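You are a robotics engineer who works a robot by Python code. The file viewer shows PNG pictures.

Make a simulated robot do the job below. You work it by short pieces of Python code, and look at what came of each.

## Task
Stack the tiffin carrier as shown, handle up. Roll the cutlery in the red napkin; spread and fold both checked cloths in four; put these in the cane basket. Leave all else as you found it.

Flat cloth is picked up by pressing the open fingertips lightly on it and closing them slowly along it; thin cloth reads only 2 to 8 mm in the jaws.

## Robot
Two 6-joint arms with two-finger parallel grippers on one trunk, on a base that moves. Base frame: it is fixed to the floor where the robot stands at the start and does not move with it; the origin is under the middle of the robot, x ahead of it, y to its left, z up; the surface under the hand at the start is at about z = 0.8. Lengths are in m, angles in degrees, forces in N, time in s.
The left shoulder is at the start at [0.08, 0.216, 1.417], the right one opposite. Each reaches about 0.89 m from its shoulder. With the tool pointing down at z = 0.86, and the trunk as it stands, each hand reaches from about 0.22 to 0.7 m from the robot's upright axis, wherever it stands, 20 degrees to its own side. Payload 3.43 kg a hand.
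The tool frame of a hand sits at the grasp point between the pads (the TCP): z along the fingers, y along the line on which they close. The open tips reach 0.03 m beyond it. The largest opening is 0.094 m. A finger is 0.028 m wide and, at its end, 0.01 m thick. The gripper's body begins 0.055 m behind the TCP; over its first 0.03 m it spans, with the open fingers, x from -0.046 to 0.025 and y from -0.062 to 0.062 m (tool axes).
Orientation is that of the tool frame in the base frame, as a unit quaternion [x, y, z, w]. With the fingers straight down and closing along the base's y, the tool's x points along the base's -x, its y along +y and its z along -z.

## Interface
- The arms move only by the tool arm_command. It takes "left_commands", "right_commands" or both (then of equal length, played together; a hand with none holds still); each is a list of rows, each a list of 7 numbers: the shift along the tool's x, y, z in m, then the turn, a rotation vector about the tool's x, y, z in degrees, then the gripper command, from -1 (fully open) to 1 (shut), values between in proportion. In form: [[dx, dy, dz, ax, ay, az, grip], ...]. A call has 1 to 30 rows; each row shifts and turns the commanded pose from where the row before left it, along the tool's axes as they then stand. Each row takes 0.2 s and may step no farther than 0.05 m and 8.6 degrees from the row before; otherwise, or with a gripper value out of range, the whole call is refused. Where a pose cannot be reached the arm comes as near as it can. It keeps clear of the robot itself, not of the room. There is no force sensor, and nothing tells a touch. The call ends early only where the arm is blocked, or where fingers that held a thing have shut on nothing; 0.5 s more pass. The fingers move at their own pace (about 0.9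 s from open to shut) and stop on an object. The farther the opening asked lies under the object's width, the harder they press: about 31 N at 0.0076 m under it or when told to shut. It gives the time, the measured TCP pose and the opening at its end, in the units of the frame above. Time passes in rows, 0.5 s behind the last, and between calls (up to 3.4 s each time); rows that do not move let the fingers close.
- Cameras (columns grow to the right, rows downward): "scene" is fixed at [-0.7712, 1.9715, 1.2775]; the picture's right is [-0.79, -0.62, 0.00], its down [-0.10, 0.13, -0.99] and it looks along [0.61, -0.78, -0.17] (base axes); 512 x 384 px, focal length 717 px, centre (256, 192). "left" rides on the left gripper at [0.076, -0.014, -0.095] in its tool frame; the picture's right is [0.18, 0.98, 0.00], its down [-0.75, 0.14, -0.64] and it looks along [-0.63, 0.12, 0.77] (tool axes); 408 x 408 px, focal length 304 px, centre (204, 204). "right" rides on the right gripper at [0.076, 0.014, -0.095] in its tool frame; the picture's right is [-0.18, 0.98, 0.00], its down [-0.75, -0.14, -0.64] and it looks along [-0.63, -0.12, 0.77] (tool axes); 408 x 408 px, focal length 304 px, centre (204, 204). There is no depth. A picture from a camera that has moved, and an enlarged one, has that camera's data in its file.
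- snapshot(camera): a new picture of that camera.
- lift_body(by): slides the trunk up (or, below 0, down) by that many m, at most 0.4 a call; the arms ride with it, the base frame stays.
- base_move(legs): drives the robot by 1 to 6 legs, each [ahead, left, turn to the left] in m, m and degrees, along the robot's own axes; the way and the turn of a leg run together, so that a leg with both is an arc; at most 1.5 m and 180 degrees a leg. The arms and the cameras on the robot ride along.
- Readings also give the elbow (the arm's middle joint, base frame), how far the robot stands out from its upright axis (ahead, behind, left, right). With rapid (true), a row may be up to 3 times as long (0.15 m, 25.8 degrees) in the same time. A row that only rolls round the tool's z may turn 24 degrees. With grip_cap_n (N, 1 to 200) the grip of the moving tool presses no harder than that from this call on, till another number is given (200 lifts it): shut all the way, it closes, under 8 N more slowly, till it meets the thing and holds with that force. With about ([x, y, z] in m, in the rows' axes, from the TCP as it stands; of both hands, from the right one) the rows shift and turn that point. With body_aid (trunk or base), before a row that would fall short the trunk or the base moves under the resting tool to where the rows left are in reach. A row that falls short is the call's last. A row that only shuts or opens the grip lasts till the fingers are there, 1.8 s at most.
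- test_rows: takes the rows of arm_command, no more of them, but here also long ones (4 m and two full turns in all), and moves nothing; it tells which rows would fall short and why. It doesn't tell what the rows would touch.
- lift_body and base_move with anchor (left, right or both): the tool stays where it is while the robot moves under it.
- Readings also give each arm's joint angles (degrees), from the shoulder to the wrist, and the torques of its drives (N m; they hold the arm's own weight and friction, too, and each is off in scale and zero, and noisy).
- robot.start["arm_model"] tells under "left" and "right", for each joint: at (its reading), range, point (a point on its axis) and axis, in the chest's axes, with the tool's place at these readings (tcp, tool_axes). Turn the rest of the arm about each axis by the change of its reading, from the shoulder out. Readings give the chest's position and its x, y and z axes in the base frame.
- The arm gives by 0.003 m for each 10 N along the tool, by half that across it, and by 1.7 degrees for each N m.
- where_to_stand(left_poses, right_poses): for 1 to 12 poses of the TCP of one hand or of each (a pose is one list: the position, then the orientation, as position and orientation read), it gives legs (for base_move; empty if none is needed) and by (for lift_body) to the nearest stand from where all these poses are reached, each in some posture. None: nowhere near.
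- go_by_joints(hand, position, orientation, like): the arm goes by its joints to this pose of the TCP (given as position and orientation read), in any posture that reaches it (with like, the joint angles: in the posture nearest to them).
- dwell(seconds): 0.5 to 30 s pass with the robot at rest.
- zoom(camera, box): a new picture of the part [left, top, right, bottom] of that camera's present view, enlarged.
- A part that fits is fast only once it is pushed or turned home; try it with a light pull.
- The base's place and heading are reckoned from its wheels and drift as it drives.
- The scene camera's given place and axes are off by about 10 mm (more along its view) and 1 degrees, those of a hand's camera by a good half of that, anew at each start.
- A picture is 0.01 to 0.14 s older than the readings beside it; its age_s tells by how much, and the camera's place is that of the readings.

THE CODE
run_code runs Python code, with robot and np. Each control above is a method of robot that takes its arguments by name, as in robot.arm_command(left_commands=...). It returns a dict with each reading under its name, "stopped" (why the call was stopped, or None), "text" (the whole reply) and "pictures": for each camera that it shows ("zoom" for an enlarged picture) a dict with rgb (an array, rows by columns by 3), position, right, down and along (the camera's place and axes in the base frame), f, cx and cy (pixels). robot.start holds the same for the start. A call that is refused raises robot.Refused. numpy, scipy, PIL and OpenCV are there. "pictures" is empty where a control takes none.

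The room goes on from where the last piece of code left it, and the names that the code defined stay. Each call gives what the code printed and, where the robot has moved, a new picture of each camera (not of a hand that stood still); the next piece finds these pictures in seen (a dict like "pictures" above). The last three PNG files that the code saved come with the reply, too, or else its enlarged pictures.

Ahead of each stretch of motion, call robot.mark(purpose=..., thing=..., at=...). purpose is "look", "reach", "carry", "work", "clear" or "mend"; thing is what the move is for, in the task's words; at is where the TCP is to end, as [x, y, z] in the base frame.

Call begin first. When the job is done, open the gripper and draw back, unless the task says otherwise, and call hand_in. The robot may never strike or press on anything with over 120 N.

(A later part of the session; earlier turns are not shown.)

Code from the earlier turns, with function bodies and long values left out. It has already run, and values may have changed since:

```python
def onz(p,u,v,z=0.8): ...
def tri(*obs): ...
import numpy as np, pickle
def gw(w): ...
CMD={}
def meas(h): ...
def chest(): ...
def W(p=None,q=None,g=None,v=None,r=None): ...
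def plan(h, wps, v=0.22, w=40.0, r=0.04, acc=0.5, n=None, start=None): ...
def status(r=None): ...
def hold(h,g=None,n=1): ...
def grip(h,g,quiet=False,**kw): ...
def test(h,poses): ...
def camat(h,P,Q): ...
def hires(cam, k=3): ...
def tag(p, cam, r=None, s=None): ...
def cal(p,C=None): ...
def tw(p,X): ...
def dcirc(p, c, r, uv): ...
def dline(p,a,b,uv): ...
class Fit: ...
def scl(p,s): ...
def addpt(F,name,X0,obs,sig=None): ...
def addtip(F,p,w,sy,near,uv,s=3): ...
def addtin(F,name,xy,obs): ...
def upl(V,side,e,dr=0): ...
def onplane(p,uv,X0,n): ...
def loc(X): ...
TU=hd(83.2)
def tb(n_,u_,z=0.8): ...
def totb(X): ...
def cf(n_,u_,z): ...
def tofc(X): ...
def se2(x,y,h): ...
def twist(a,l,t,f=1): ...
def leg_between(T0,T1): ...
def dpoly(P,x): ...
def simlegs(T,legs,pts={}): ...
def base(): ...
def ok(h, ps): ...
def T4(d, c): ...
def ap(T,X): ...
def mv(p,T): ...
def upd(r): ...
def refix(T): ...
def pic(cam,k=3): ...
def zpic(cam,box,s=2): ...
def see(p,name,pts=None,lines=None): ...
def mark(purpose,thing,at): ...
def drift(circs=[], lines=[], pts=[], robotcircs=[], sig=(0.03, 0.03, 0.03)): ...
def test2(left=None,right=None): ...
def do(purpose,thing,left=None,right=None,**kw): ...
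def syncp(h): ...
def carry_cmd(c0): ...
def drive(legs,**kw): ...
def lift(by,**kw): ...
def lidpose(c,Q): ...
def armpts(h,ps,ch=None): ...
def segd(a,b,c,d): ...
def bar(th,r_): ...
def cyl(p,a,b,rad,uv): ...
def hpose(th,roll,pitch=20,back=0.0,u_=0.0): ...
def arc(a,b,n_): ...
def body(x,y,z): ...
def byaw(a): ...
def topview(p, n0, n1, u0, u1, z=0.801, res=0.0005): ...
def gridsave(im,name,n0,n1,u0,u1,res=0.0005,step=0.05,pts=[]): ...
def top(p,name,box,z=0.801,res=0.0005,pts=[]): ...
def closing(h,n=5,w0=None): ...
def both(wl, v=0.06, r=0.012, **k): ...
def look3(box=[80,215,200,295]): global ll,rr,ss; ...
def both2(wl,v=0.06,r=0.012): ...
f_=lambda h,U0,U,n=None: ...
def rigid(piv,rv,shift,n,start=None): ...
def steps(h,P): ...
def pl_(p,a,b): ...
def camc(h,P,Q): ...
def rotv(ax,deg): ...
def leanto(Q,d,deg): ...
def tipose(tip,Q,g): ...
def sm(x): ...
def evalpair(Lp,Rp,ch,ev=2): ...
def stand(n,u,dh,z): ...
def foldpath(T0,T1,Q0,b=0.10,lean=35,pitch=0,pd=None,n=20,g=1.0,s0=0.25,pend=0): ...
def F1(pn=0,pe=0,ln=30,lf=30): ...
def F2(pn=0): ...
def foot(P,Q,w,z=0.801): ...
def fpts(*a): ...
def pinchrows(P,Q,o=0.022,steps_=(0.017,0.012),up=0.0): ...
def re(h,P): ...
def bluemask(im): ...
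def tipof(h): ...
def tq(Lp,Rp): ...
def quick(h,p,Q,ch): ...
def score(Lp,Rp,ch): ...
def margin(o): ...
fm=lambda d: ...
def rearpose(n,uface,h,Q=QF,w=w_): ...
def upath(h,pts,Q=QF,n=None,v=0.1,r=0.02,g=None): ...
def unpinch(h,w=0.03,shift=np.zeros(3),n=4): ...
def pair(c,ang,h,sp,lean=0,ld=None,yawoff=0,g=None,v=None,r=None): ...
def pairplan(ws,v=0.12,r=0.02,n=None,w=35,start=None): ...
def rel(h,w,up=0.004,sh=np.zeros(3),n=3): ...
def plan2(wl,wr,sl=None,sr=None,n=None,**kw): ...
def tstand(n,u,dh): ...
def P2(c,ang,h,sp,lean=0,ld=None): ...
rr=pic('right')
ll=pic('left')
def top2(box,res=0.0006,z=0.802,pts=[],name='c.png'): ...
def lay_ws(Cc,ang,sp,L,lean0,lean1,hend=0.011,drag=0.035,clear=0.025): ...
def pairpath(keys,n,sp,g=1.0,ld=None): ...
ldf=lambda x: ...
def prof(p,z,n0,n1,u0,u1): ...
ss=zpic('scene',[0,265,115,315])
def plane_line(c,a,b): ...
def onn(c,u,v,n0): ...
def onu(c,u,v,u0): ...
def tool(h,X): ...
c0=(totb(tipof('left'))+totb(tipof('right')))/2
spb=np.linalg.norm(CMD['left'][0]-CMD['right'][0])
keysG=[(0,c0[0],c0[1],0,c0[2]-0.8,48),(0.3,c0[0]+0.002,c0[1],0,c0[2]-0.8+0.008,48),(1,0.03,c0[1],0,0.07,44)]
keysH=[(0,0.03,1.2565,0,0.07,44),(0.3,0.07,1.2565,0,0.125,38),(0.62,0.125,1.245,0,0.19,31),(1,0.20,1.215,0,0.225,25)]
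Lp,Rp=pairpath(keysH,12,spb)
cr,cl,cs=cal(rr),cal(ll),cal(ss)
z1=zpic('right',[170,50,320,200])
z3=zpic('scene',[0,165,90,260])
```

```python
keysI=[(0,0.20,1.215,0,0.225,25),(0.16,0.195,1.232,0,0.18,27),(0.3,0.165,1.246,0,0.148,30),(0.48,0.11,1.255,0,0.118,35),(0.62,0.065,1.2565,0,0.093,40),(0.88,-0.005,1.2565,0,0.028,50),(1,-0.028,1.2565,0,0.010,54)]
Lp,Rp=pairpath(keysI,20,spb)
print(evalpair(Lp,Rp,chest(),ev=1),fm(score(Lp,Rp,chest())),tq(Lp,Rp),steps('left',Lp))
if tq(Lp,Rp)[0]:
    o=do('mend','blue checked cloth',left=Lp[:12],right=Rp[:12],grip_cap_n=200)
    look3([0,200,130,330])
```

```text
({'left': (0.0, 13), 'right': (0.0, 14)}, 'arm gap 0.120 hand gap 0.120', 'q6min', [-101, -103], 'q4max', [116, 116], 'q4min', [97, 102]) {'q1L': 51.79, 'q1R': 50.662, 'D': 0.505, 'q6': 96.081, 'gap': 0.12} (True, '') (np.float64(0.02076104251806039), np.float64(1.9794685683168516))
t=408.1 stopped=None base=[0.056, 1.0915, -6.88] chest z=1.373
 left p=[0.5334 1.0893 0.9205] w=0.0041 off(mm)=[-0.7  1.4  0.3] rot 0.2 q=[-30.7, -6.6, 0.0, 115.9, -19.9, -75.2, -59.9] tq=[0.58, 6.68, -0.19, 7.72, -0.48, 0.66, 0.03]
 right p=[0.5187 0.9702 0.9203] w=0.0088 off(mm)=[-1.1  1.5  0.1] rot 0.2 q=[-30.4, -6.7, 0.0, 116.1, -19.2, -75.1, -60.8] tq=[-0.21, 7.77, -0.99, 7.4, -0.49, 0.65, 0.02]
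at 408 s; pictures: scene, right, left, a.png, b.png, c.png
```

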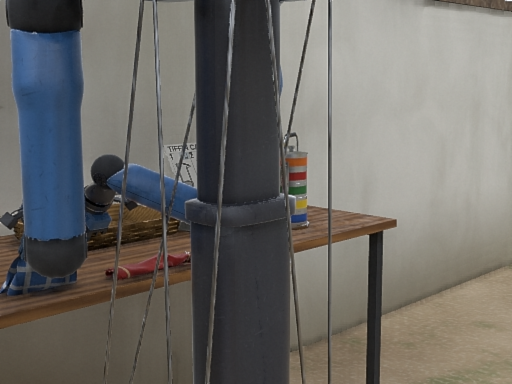

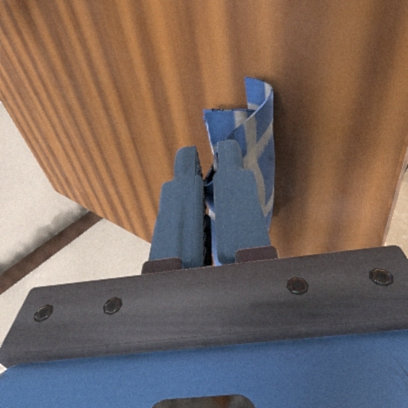

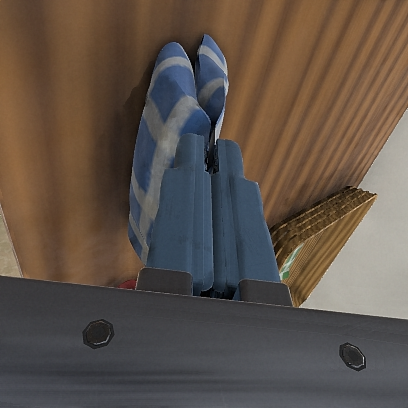

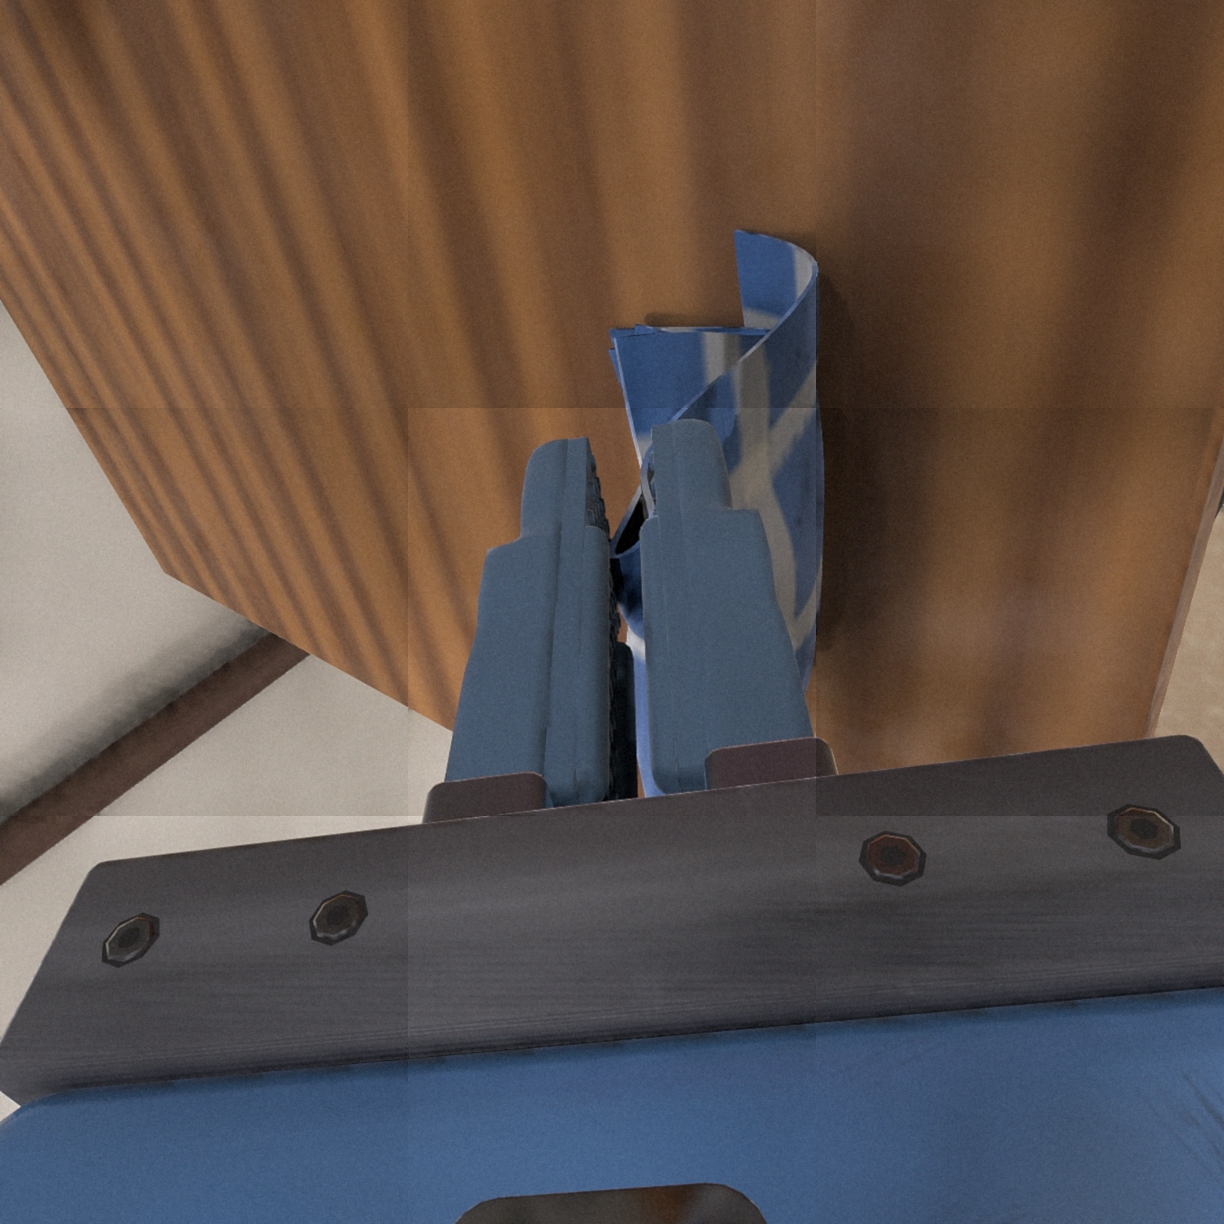

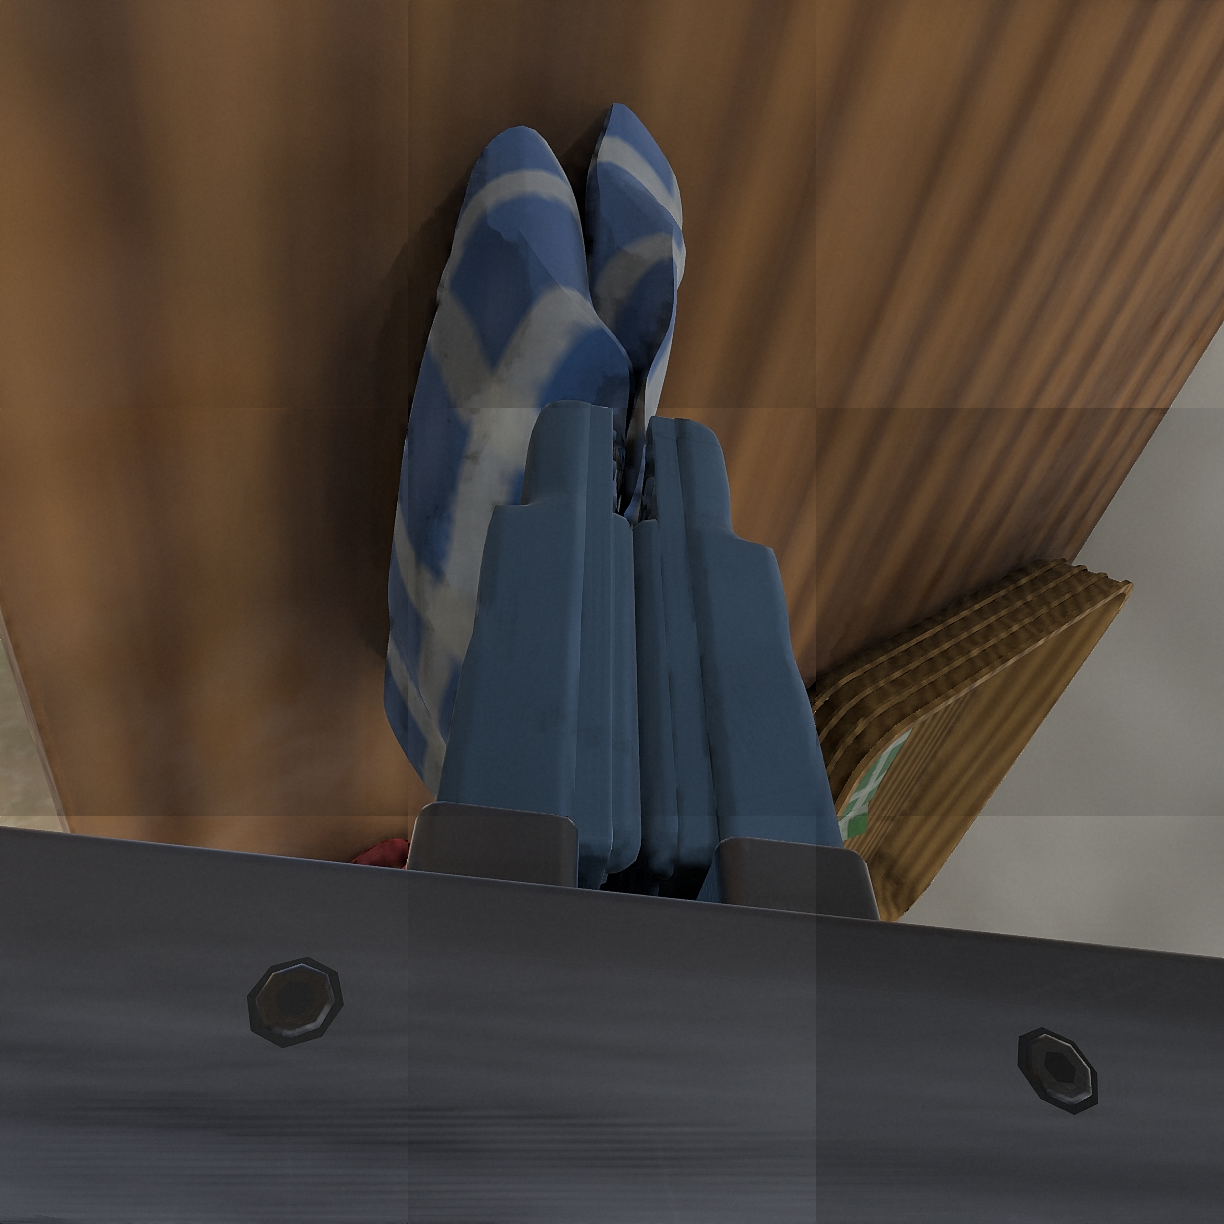

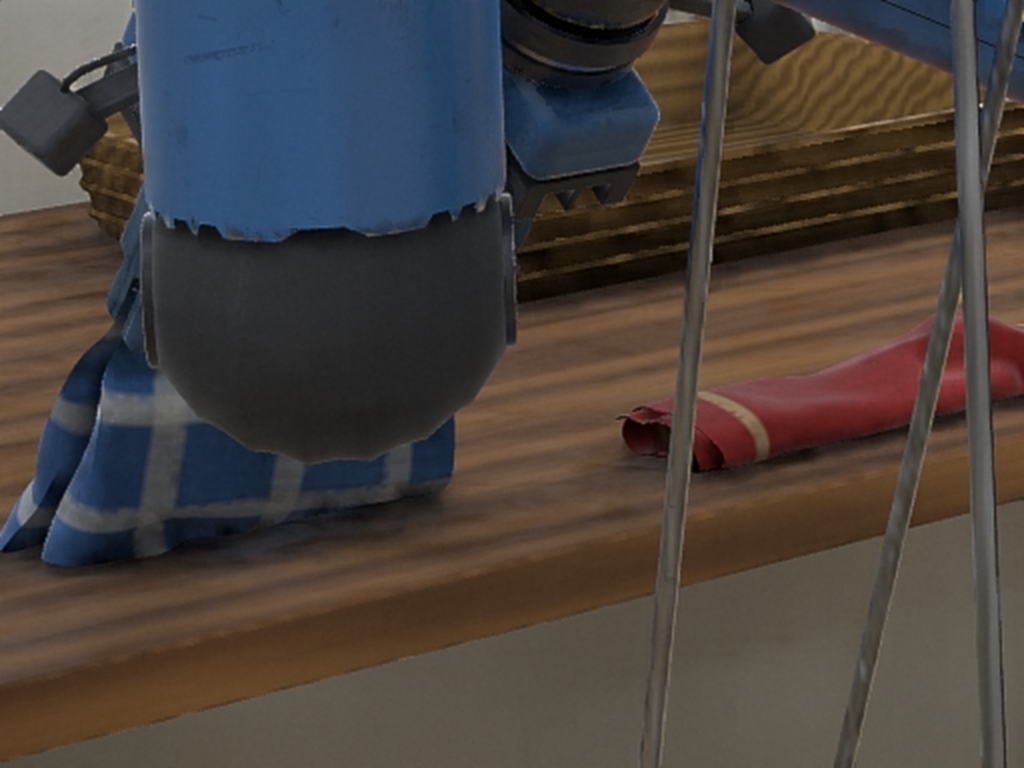

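```python
o=do('mend','blue checked cloth',left=Lp[12:],right=Rp[12:],grip_cap_n=200)
look3([0,230,130,340])
```

```text
t=411.0 stopped=None base=[0.056, 1.0915, -6.98] chest z=1.373
 left p=[0.4297 1.1024 0.8269] w=0.0037 off(mm)=[-0.7  2.1 -0.7] rot 0.2 q=[-51.6, -23.5, 0.0, 105.9, -51.0, -54.9, -17.7] tq=[0.73, -0.02, -0.36, 7.41, -0.91, 0.14, 0.05]
 right p=[0.4156 0.9824 0.8272] w=0.0088 off(mm)=[-0.6  1.3 -0.4] rot 0.2 q=[-51.0, -23.7, 0.0, 106.2, -50.3, -54.2, -19.1] tq=[0.47, 1.75, -0.86, 7.64, -0.94, 0.1, -0.01]
at 411 s; pictures: scene, right, left, a.png, b.png, c.png
```

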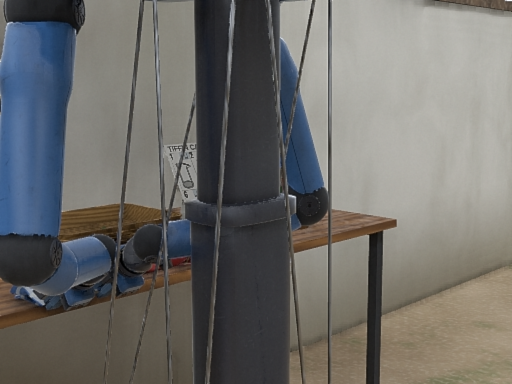

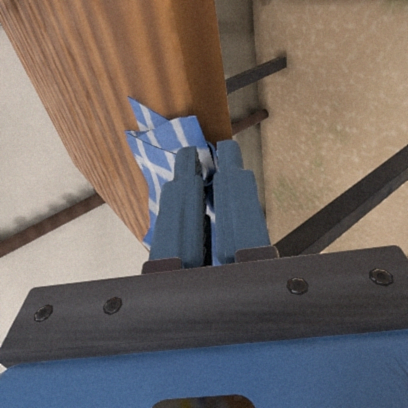

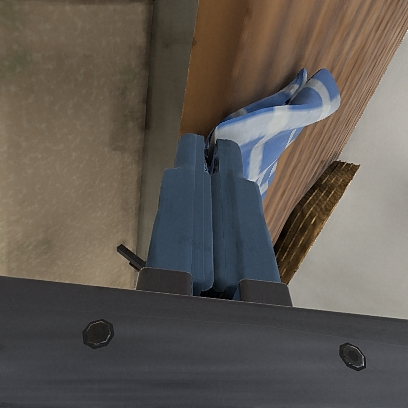

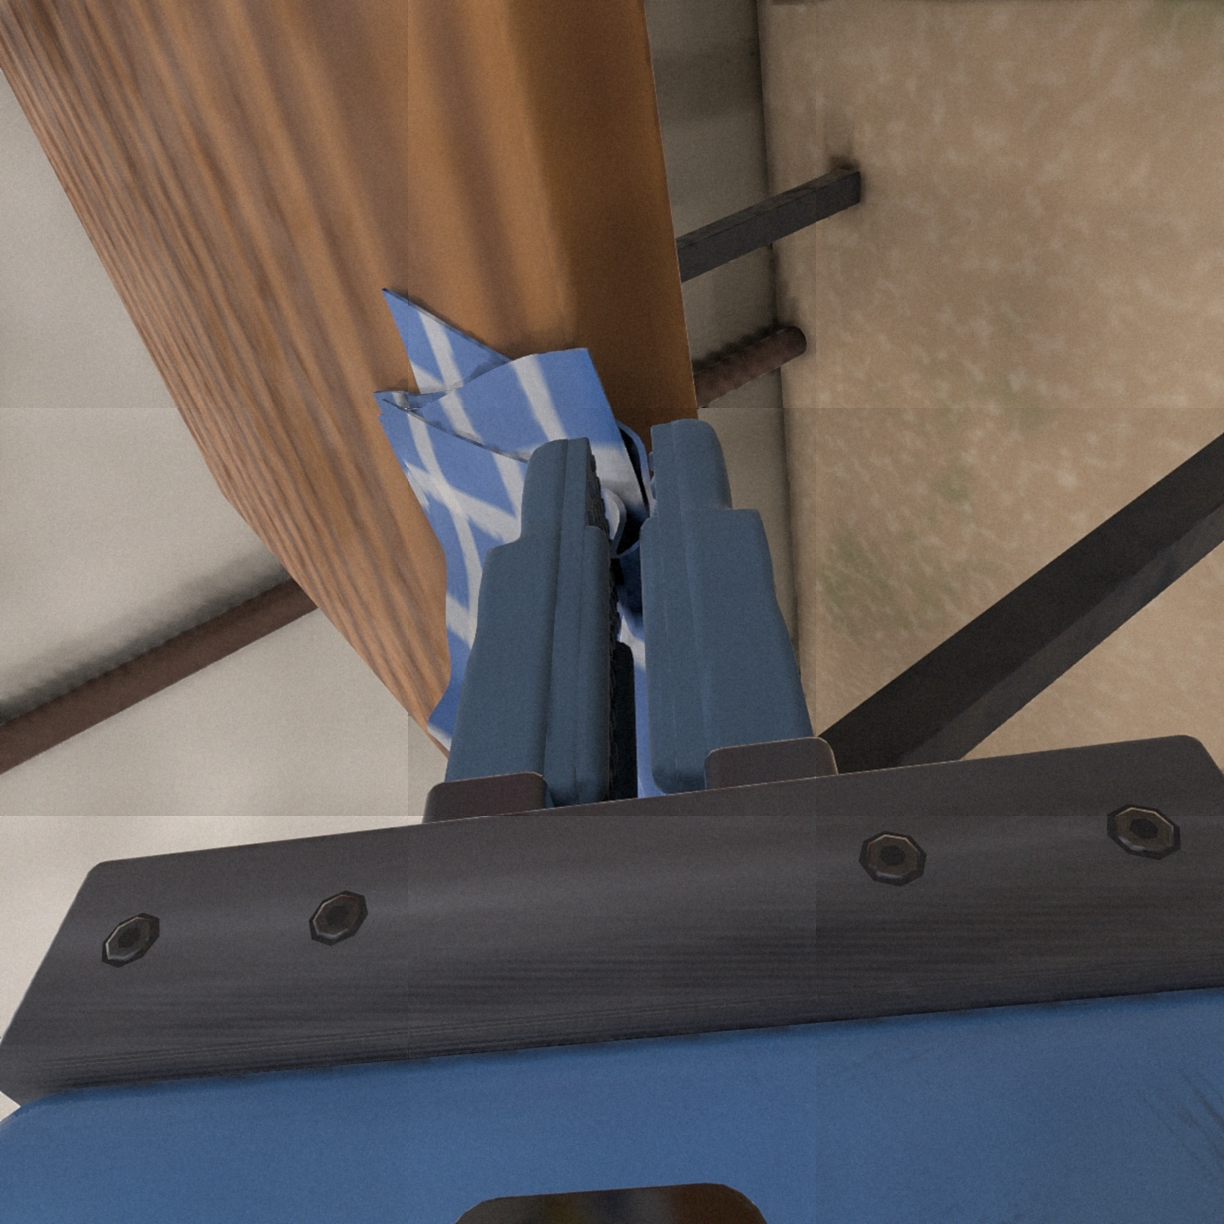

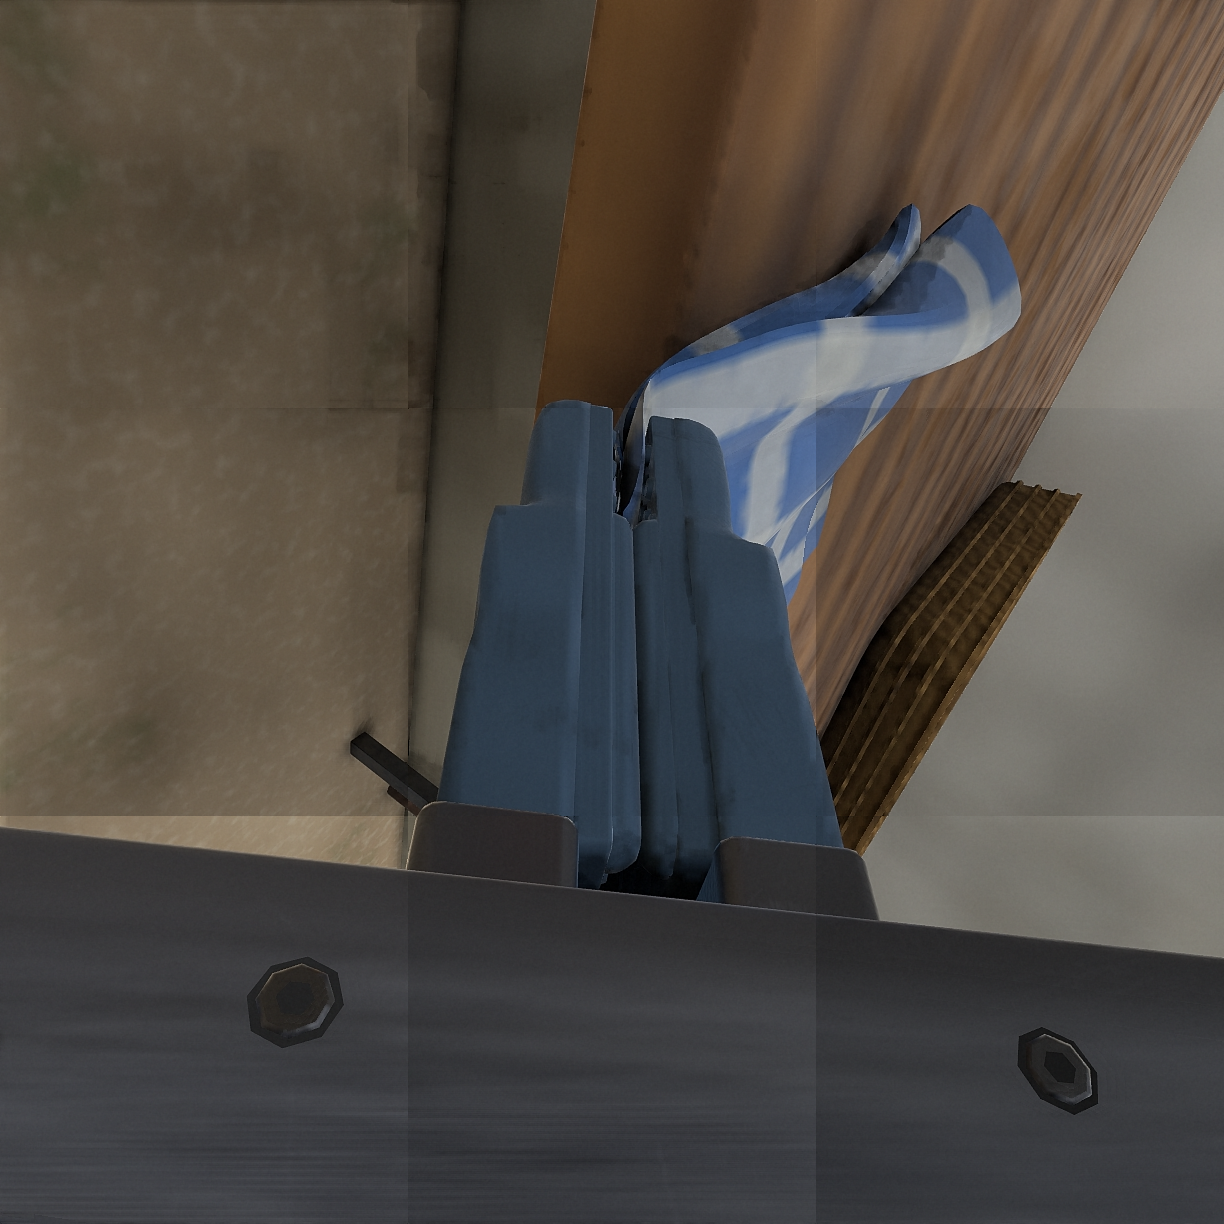

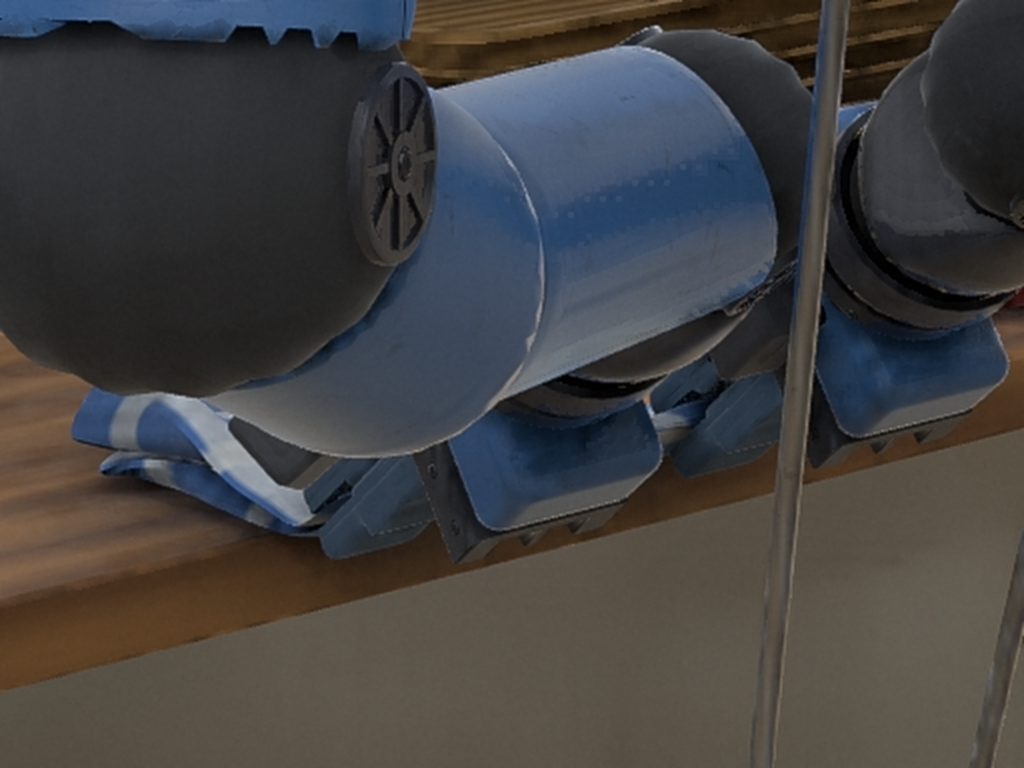

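```python
cr,cl=cal(rr),cal(ll); rrJ=rr
for z in (0.801,0.804,0.807,0.811):
    print(z,[ (nm,totb(onz(cr,u,v,z))[:2].round(3).tolist()) for nm,u,v in (('inner end',587,349),('inner hem',535,355),('cross',515,360),('crease at outer',622,440),('bot corner',383,289),('top corner',378,396),('top hem',527,460))])
print('edge',[totb(onz(cr,u,v,0.8))[:2] for u,v in ((525,20),(555,200),(578,330))])
print('left corners',totb(onz(cl,912,205,0.806)),totb(onz(cl,972,205,0.812)))
z1=zpic('right',[115,85,235,205]); see(z1,'a.png')
top(rr,'b.png',(-0.07,0.16,1.14,1.3),z=0.805,res=0.0003)
```

```text
0.801 [('inner end', [-0.007, 1.179]), ('inner hem', [0.013, 1.185]), ('cross', [0.023, 1.189]), ('crease at outer', [-0.013, 1.196]), ('bot corner', [0.087, 1.186]), ('top corner', [0.123, 1.226]), ('top hem', [0.03, 1.215])]
0.804 [('inner end', [-0.012, 1.177]), ('inner hem', [0.008, 1.183]), ('cross', [0.017, 1.186]), ('crease at outer', [-0.018, 1.193]), ('bot corner', [0.079, 1.183]), ('top corner', [0.113, 1.222]), ('top hem', [0.023, 1.212])]
0.807 [('inner end', [-0.017, 1.174]), ('inner hem', [0.002, 1.18]), ('cross', [0.01, 1.183]), ('crease at outer', [-0.023, 1.19]), ('bot corner', [0.07, 1.18]), ('top corner', [0.103, 1.218]), ('top hem', [0.017, 1.208])]
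0.811 [('inner end', [-0.024, 1.171]), ('inner hem', [-0.006, 1.177]), ('cross', [0.002, 1.18]), ('crease at outer', [-0.029, 1.186]), ('bot corner', [0.059, 1.177]), ('top corner', [0.09, 1.212]), ('top hem', [0.008, 1.203])]
edge [array([-0.0063,  1.1288]), array([-0.0045,  1.1542]), array([-0.0034,  1.1768])]
left corners [0.0764 1.3474 0.806 ] [0.1014 1.3464 0.812 ]
at 411 s; pictures: a.png, b.png
```

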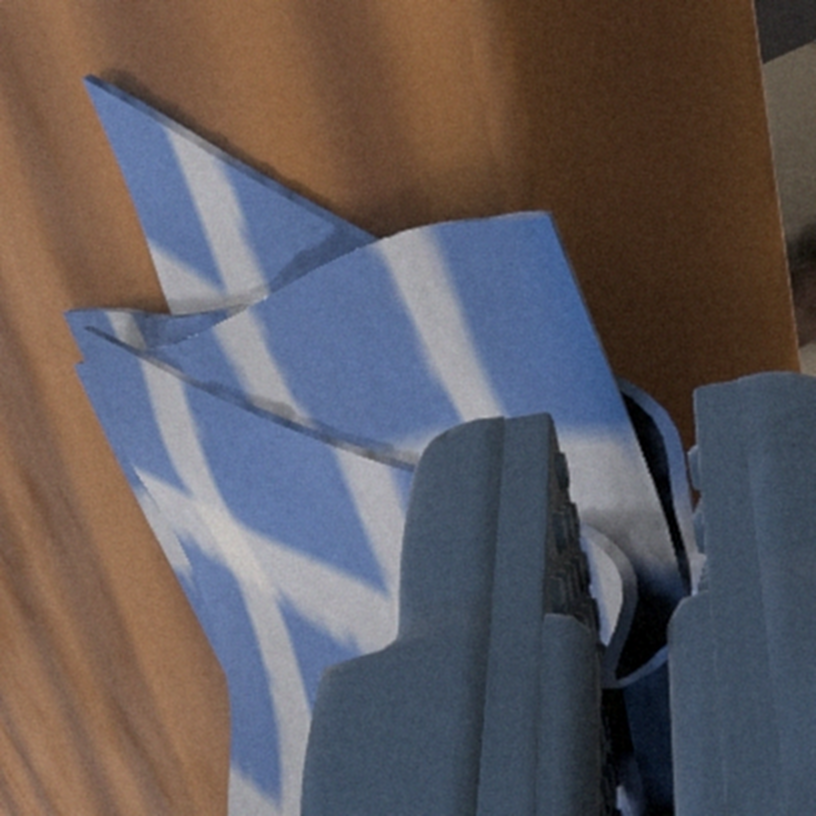

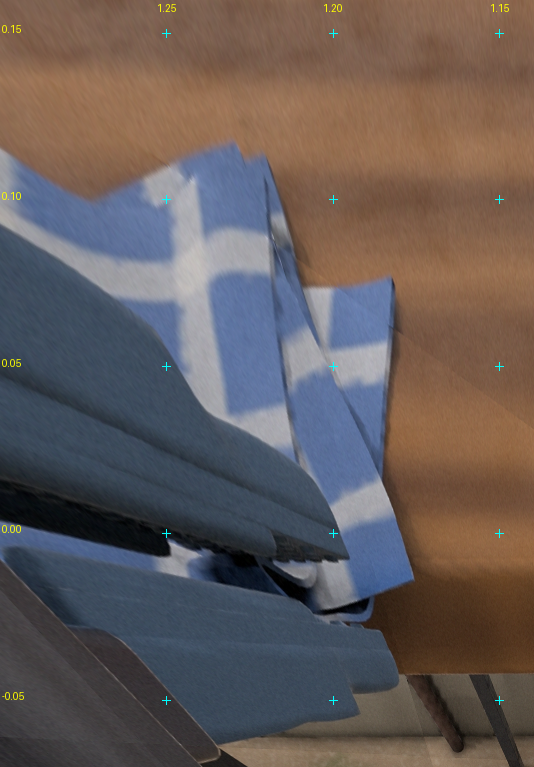

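```python
a,b=P2((-0.036,1.2565),0,0.007,spb,lean=56)
Lp,Rp=plan2([W(a[0],a[1],g=1.0)],[W(b[0],b[1],g=1.0)],v=0.04,n=2)
QRm=b[1]; g=gw(0.045)
p0=b[0]
R2=[(p0,QRm,g),(p0,QRm,g),(p0-TU*0.006,QRm,g),(p0-TU*0.015,QRm,g),(p0-TU*0.023,QRm,g),(p0-TU*0.025,QRm,g)]
L2=[Lp[-1]]*len(R2)
print(tq(Lp+L2,Rp+R2),totb(R2[-1][0]+QRm.apply([0,0,0.03])))
o=do('mend','blue checked cloth',left=Lp+L2,right=Rp+R2,grip_cap_n=200)
look3([20,260,130,330])
```

```text
(True, '') [-0.036   1.1715  0.807 ]
t=413.5 stopped=None base=[0.056, 1.0915, -6.88] chest z=1.373
 left p=[0.4212 1.1035 0.8234] w=0.0037 off(mm)=[-0.7  2.2 -0.4] rot 0.3 q=[-54.7, -24.2, 0.0, 104.6, -55.4, -55.8, -12.4] tq=[-0.03, 0.94, -0.04, 7.64, -0.78, 0.36, 0.03]
 right p=[0.404  0.9579 0.8233] w=0.0449 off(mm)=[-0.7  0.6 -0.5] rot 0.1 q=[-48.8, -27.5, 0.0, 106.6, -54.4, -49.8, -15.7] tq=[0.22, 1.29, -0.7, 7.44, -0.78, 0.62, 0.0]
at 413 s; pictures: scene, right, left, a.png, b.png, c.png
```

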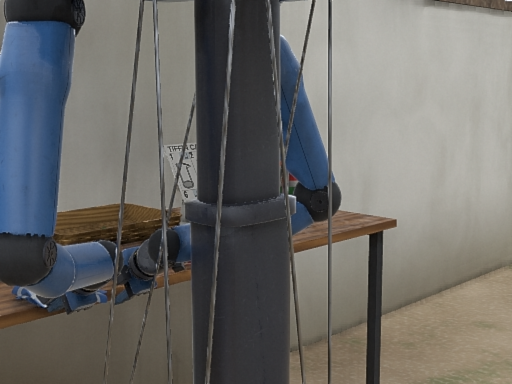

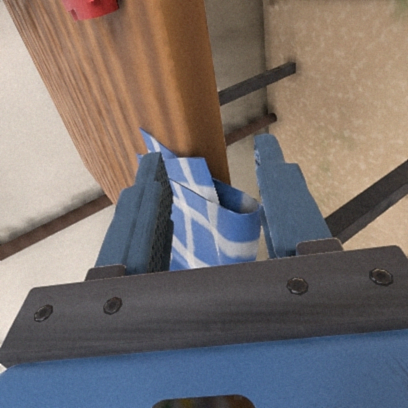

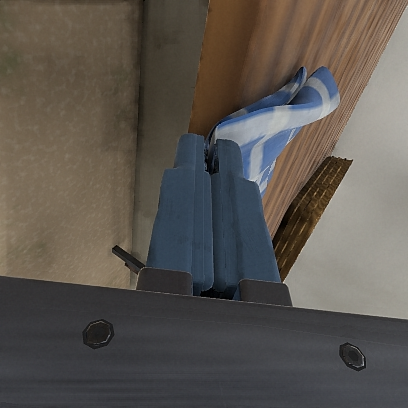

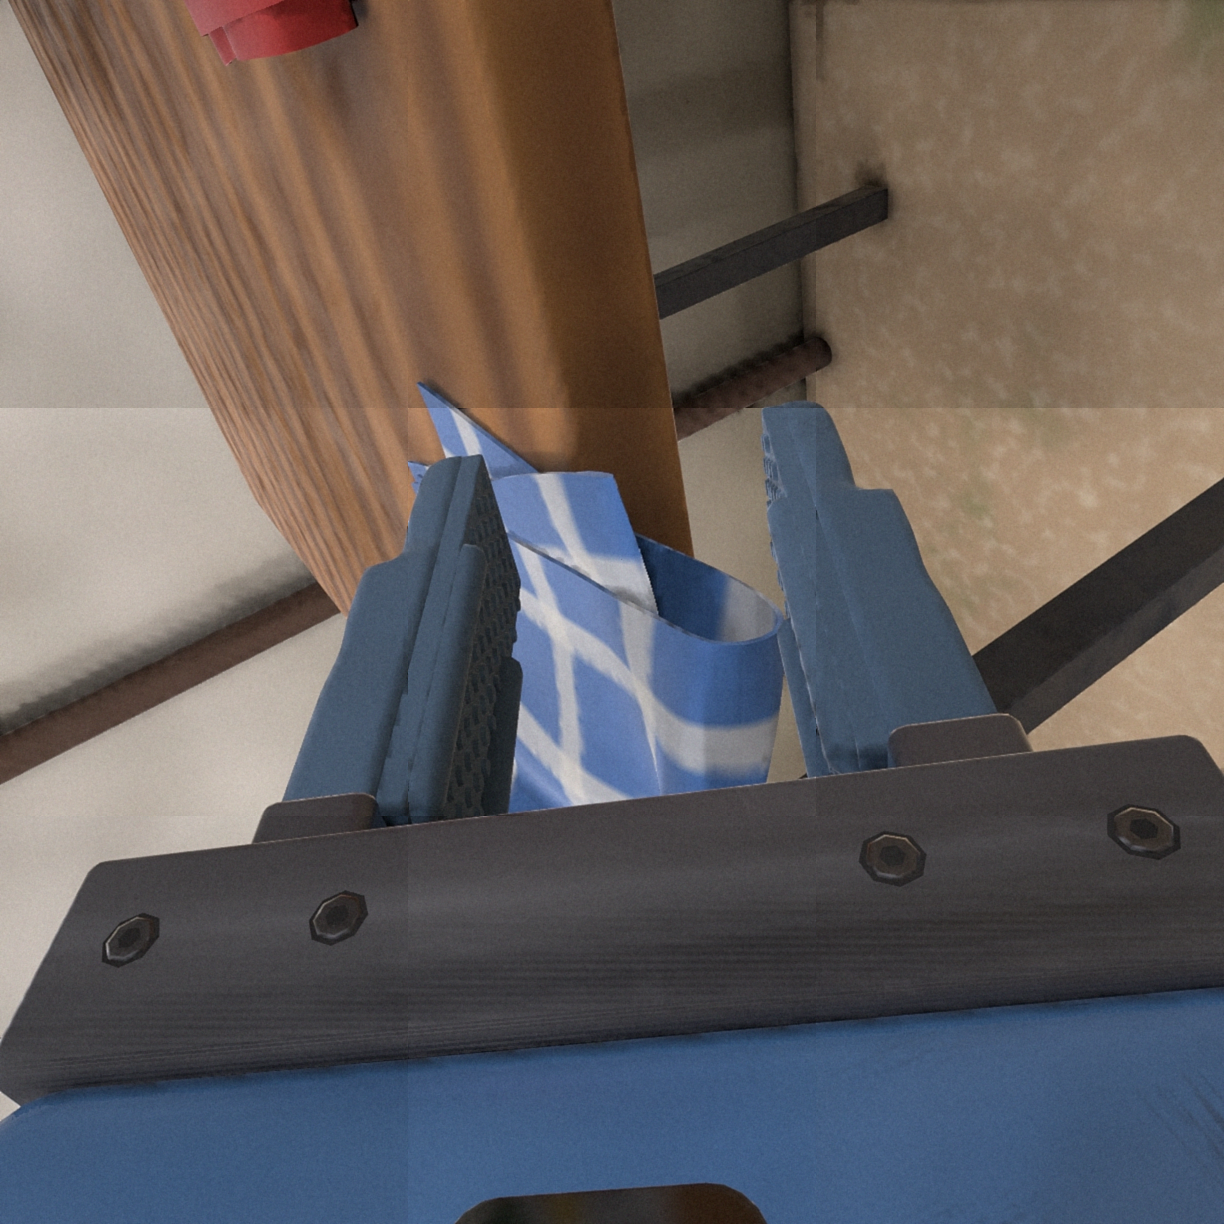

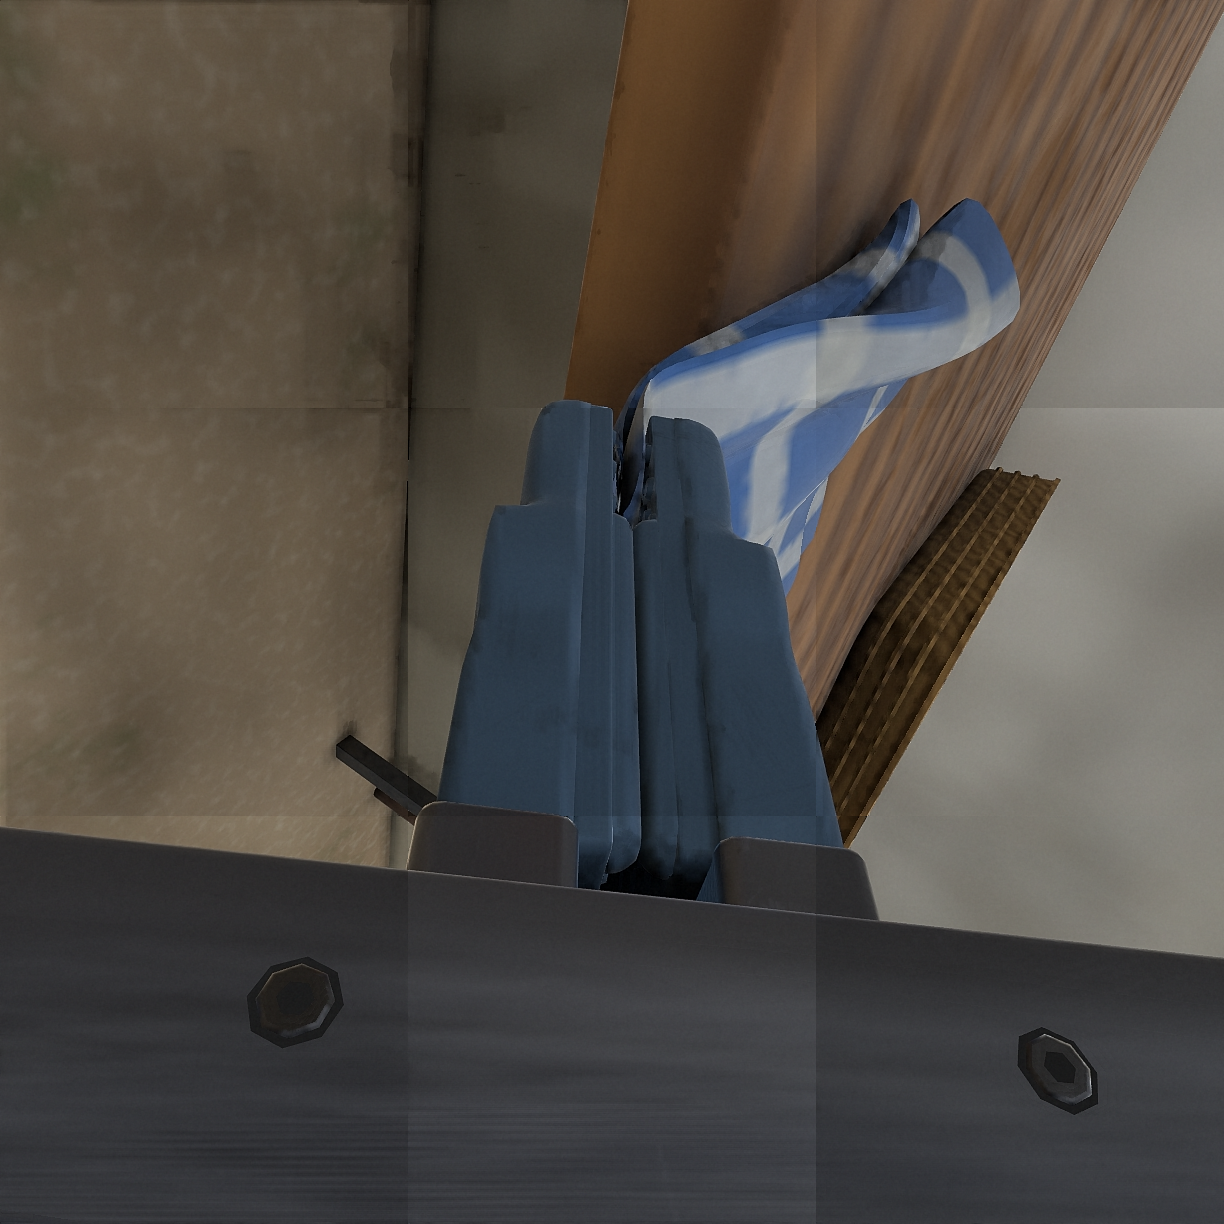

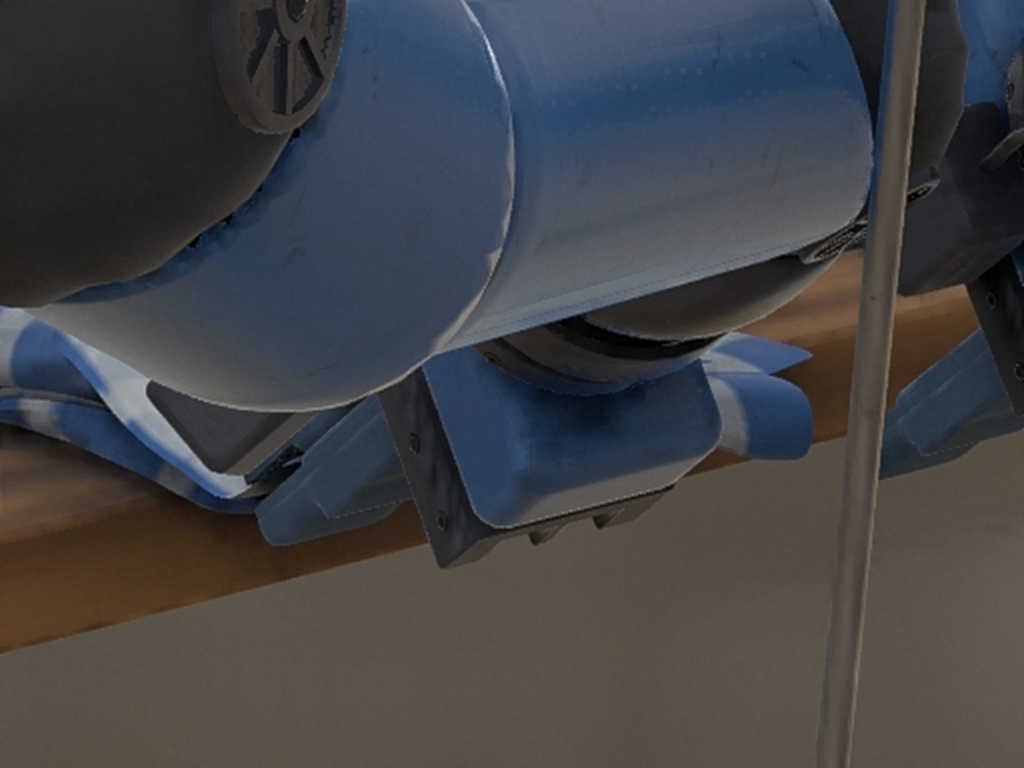

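```python
cr,cs=cal(rr),cal(ss)
X,e=tri((cr,612,474),(cs,812,355)); print('inner end',totb(X),e,'tool',tool('right',X))
X2,e=tri((cr,782,620),(cs,808,448)); print('outer loop',totb(X2),e,'tool',tool('right',X2))
for z in (0.797,0.80,0.803,0.806):
    print(z,[ (nm,totb(onz(cr,u,v,z))[:2].round(4).tolist()) for nm,u,v in (('inner end',612,474),('inner hem',545,472),('bot hem',637,535),('bot hem cross',537,473),('bot corner',419,382),('top hem',630,606),('top hem2',510,535))])
print('edge',[totb(onz(cr,u,v,0.8))[:2] for u,v in ((490,20),(530,200),(578,440))])
print(totb(meas('right')[0]+meas('right')[1].apply([0,0,0.03])))
```

```text
inner end [-0.0192  1.1767  0.802 ] [0.0005075782358242068, 0.0005075782358241546] tool [-0.0047 -0.0061  0.0171]
outer loop [-0.0525  1.2002  0.7913] [0.0007679401195321259, 0.0007679401195321183] tool [-0.0282  0.0213 -0.0045]
0.797 [('inner end', [-0.0111, 1.1821]), ('inner hem', [0.0212, 1.1943]), ('bot hem', [-0.0165, 1.1946]), ('bot hem cross', [0.0259, 1.1964]), ('bot corner', [0.0926, 1.1921]), ('top hem', [-0.0071, 1.2191]), ('top hem2', [0.056, 1.2288])]
0.8 [('inner end', [-0.0166, 1.1785]), ('inner hem', [0.0144, 1.1902]), ('bot hem', [-0.0218, 1.1905]), ('bot hem cross', [0.019, 1.1922]), ('bot corner', [0.0831, 1.1881]), ('top hem', [-0.0128, 1.214]), ('top hem2', [0.0479, 1.2234])]
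0.803 [('inner end', [-0.0221, 1.1749]), ('inner hem', [0.0076, 1.1861]), ('bot hem', [-0.0271, 1.1864]), ('bot hem cross', [0.012, 1.1881]), ('bot corner', [0.0735, 1.1841]), ('top hem', [-0.0185, 1.209]), ('top hem2', [0.0397, 1.218])]
0.806 [('inner end', [-0.0276, 1.1713]), ('inner hem', [0.0008, 1.182]), ('bot hem', [-0.0324, 1.1823]), ('bot hem cross', [0.005, 1.1839]), ('bot corner', [0.064, 1.1801]), ('top hem', [-0.0241, 1.2039]), ('top hem2', [0.0316, 1.2125])]
edge [array([-0.0069,  1.1028]), array([-0.0072,  1.1287]), array([-0.0054,  1.175 ])]
[-0.0368  1.172   0.8065]
at 413 s; pictures: none, as the robot has not moved
```

```python
g=gw(0.042)
tipT=tb(0.0012,1.1765,0.804)
P=tipose(tipT,QRm,g)
Rp=plan('right',[W(P[0],QRm,g=g)],v=0.06,n=4)
print(len(Rp),test2(None,Rp))
o=do('mend','blue checked cloth',right=Rp)
rr=pic('right'); see(rr,'a.png')
o=do('mend','blue checked cloth',right=hold('right',1.0,2),grip_cap_n=12)
z1=zpic('right',[130,90,270,230]); see(z1,'b.png'); ss=zpic('scene',[40,260,150,330]); see(ss,'c.png')
```

```text
4 True
t=414.7 stopped=None base=[0.056, 1.0915, -6.98] chest z=1.373
 left p=[0.4213 1.1035 0.8233] w=0.0037 off(mm)=[-0.6  2.2 -0.5] rot 0.1 q=[-54.7, -24.2, 0.0, 104.6, -55.4, -55.8, -12.4] tq=[0.01, 0.55, -0.05, 7.6, -0.76, 0.38, 0.05]
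 right p=[0.4417 0.9586 0.8198] w=0.0422 off(mm)=[-0.6  0.7 -1. ] rot 0.2 q=[-41.8, -22.9, 0.0, 103.1, -50.9, -45.0, -22.7] tq=[-1.08, 2.01, -0.5, 7.72, -0.8, 0.54, -0.07]
t=417.7 stopped=None base=[0.056, 1.0915, -6.88] chest z=1.373
 left p=[0.4212 1.1035 0.8234] w=0.0037 off(mm)=[-0.7  2.2 -0.4] rot 0.3 q=[-54.7, -24.2, 0.0, 104.6, -55.4, -55.8, -12.4] tq=[0.31, 0.83, -0.2, 7.51, -0.79, 0.36, 0.03]
 right p=[0.4415 0.9588 0.8205] w=0.0031 off(mm)=[-0.8  0.9 -0.3] rot 0.1 q=[-41.8, -22.9, 0.0, 103.3, -50.9, -45.1, -22.7] tq=[-0.79, 2.42, -0.34, 7.29, -0.63, 0.54, -0.07]
at 418 s; pictures: scene, right, a.png, b.png, c.png
```

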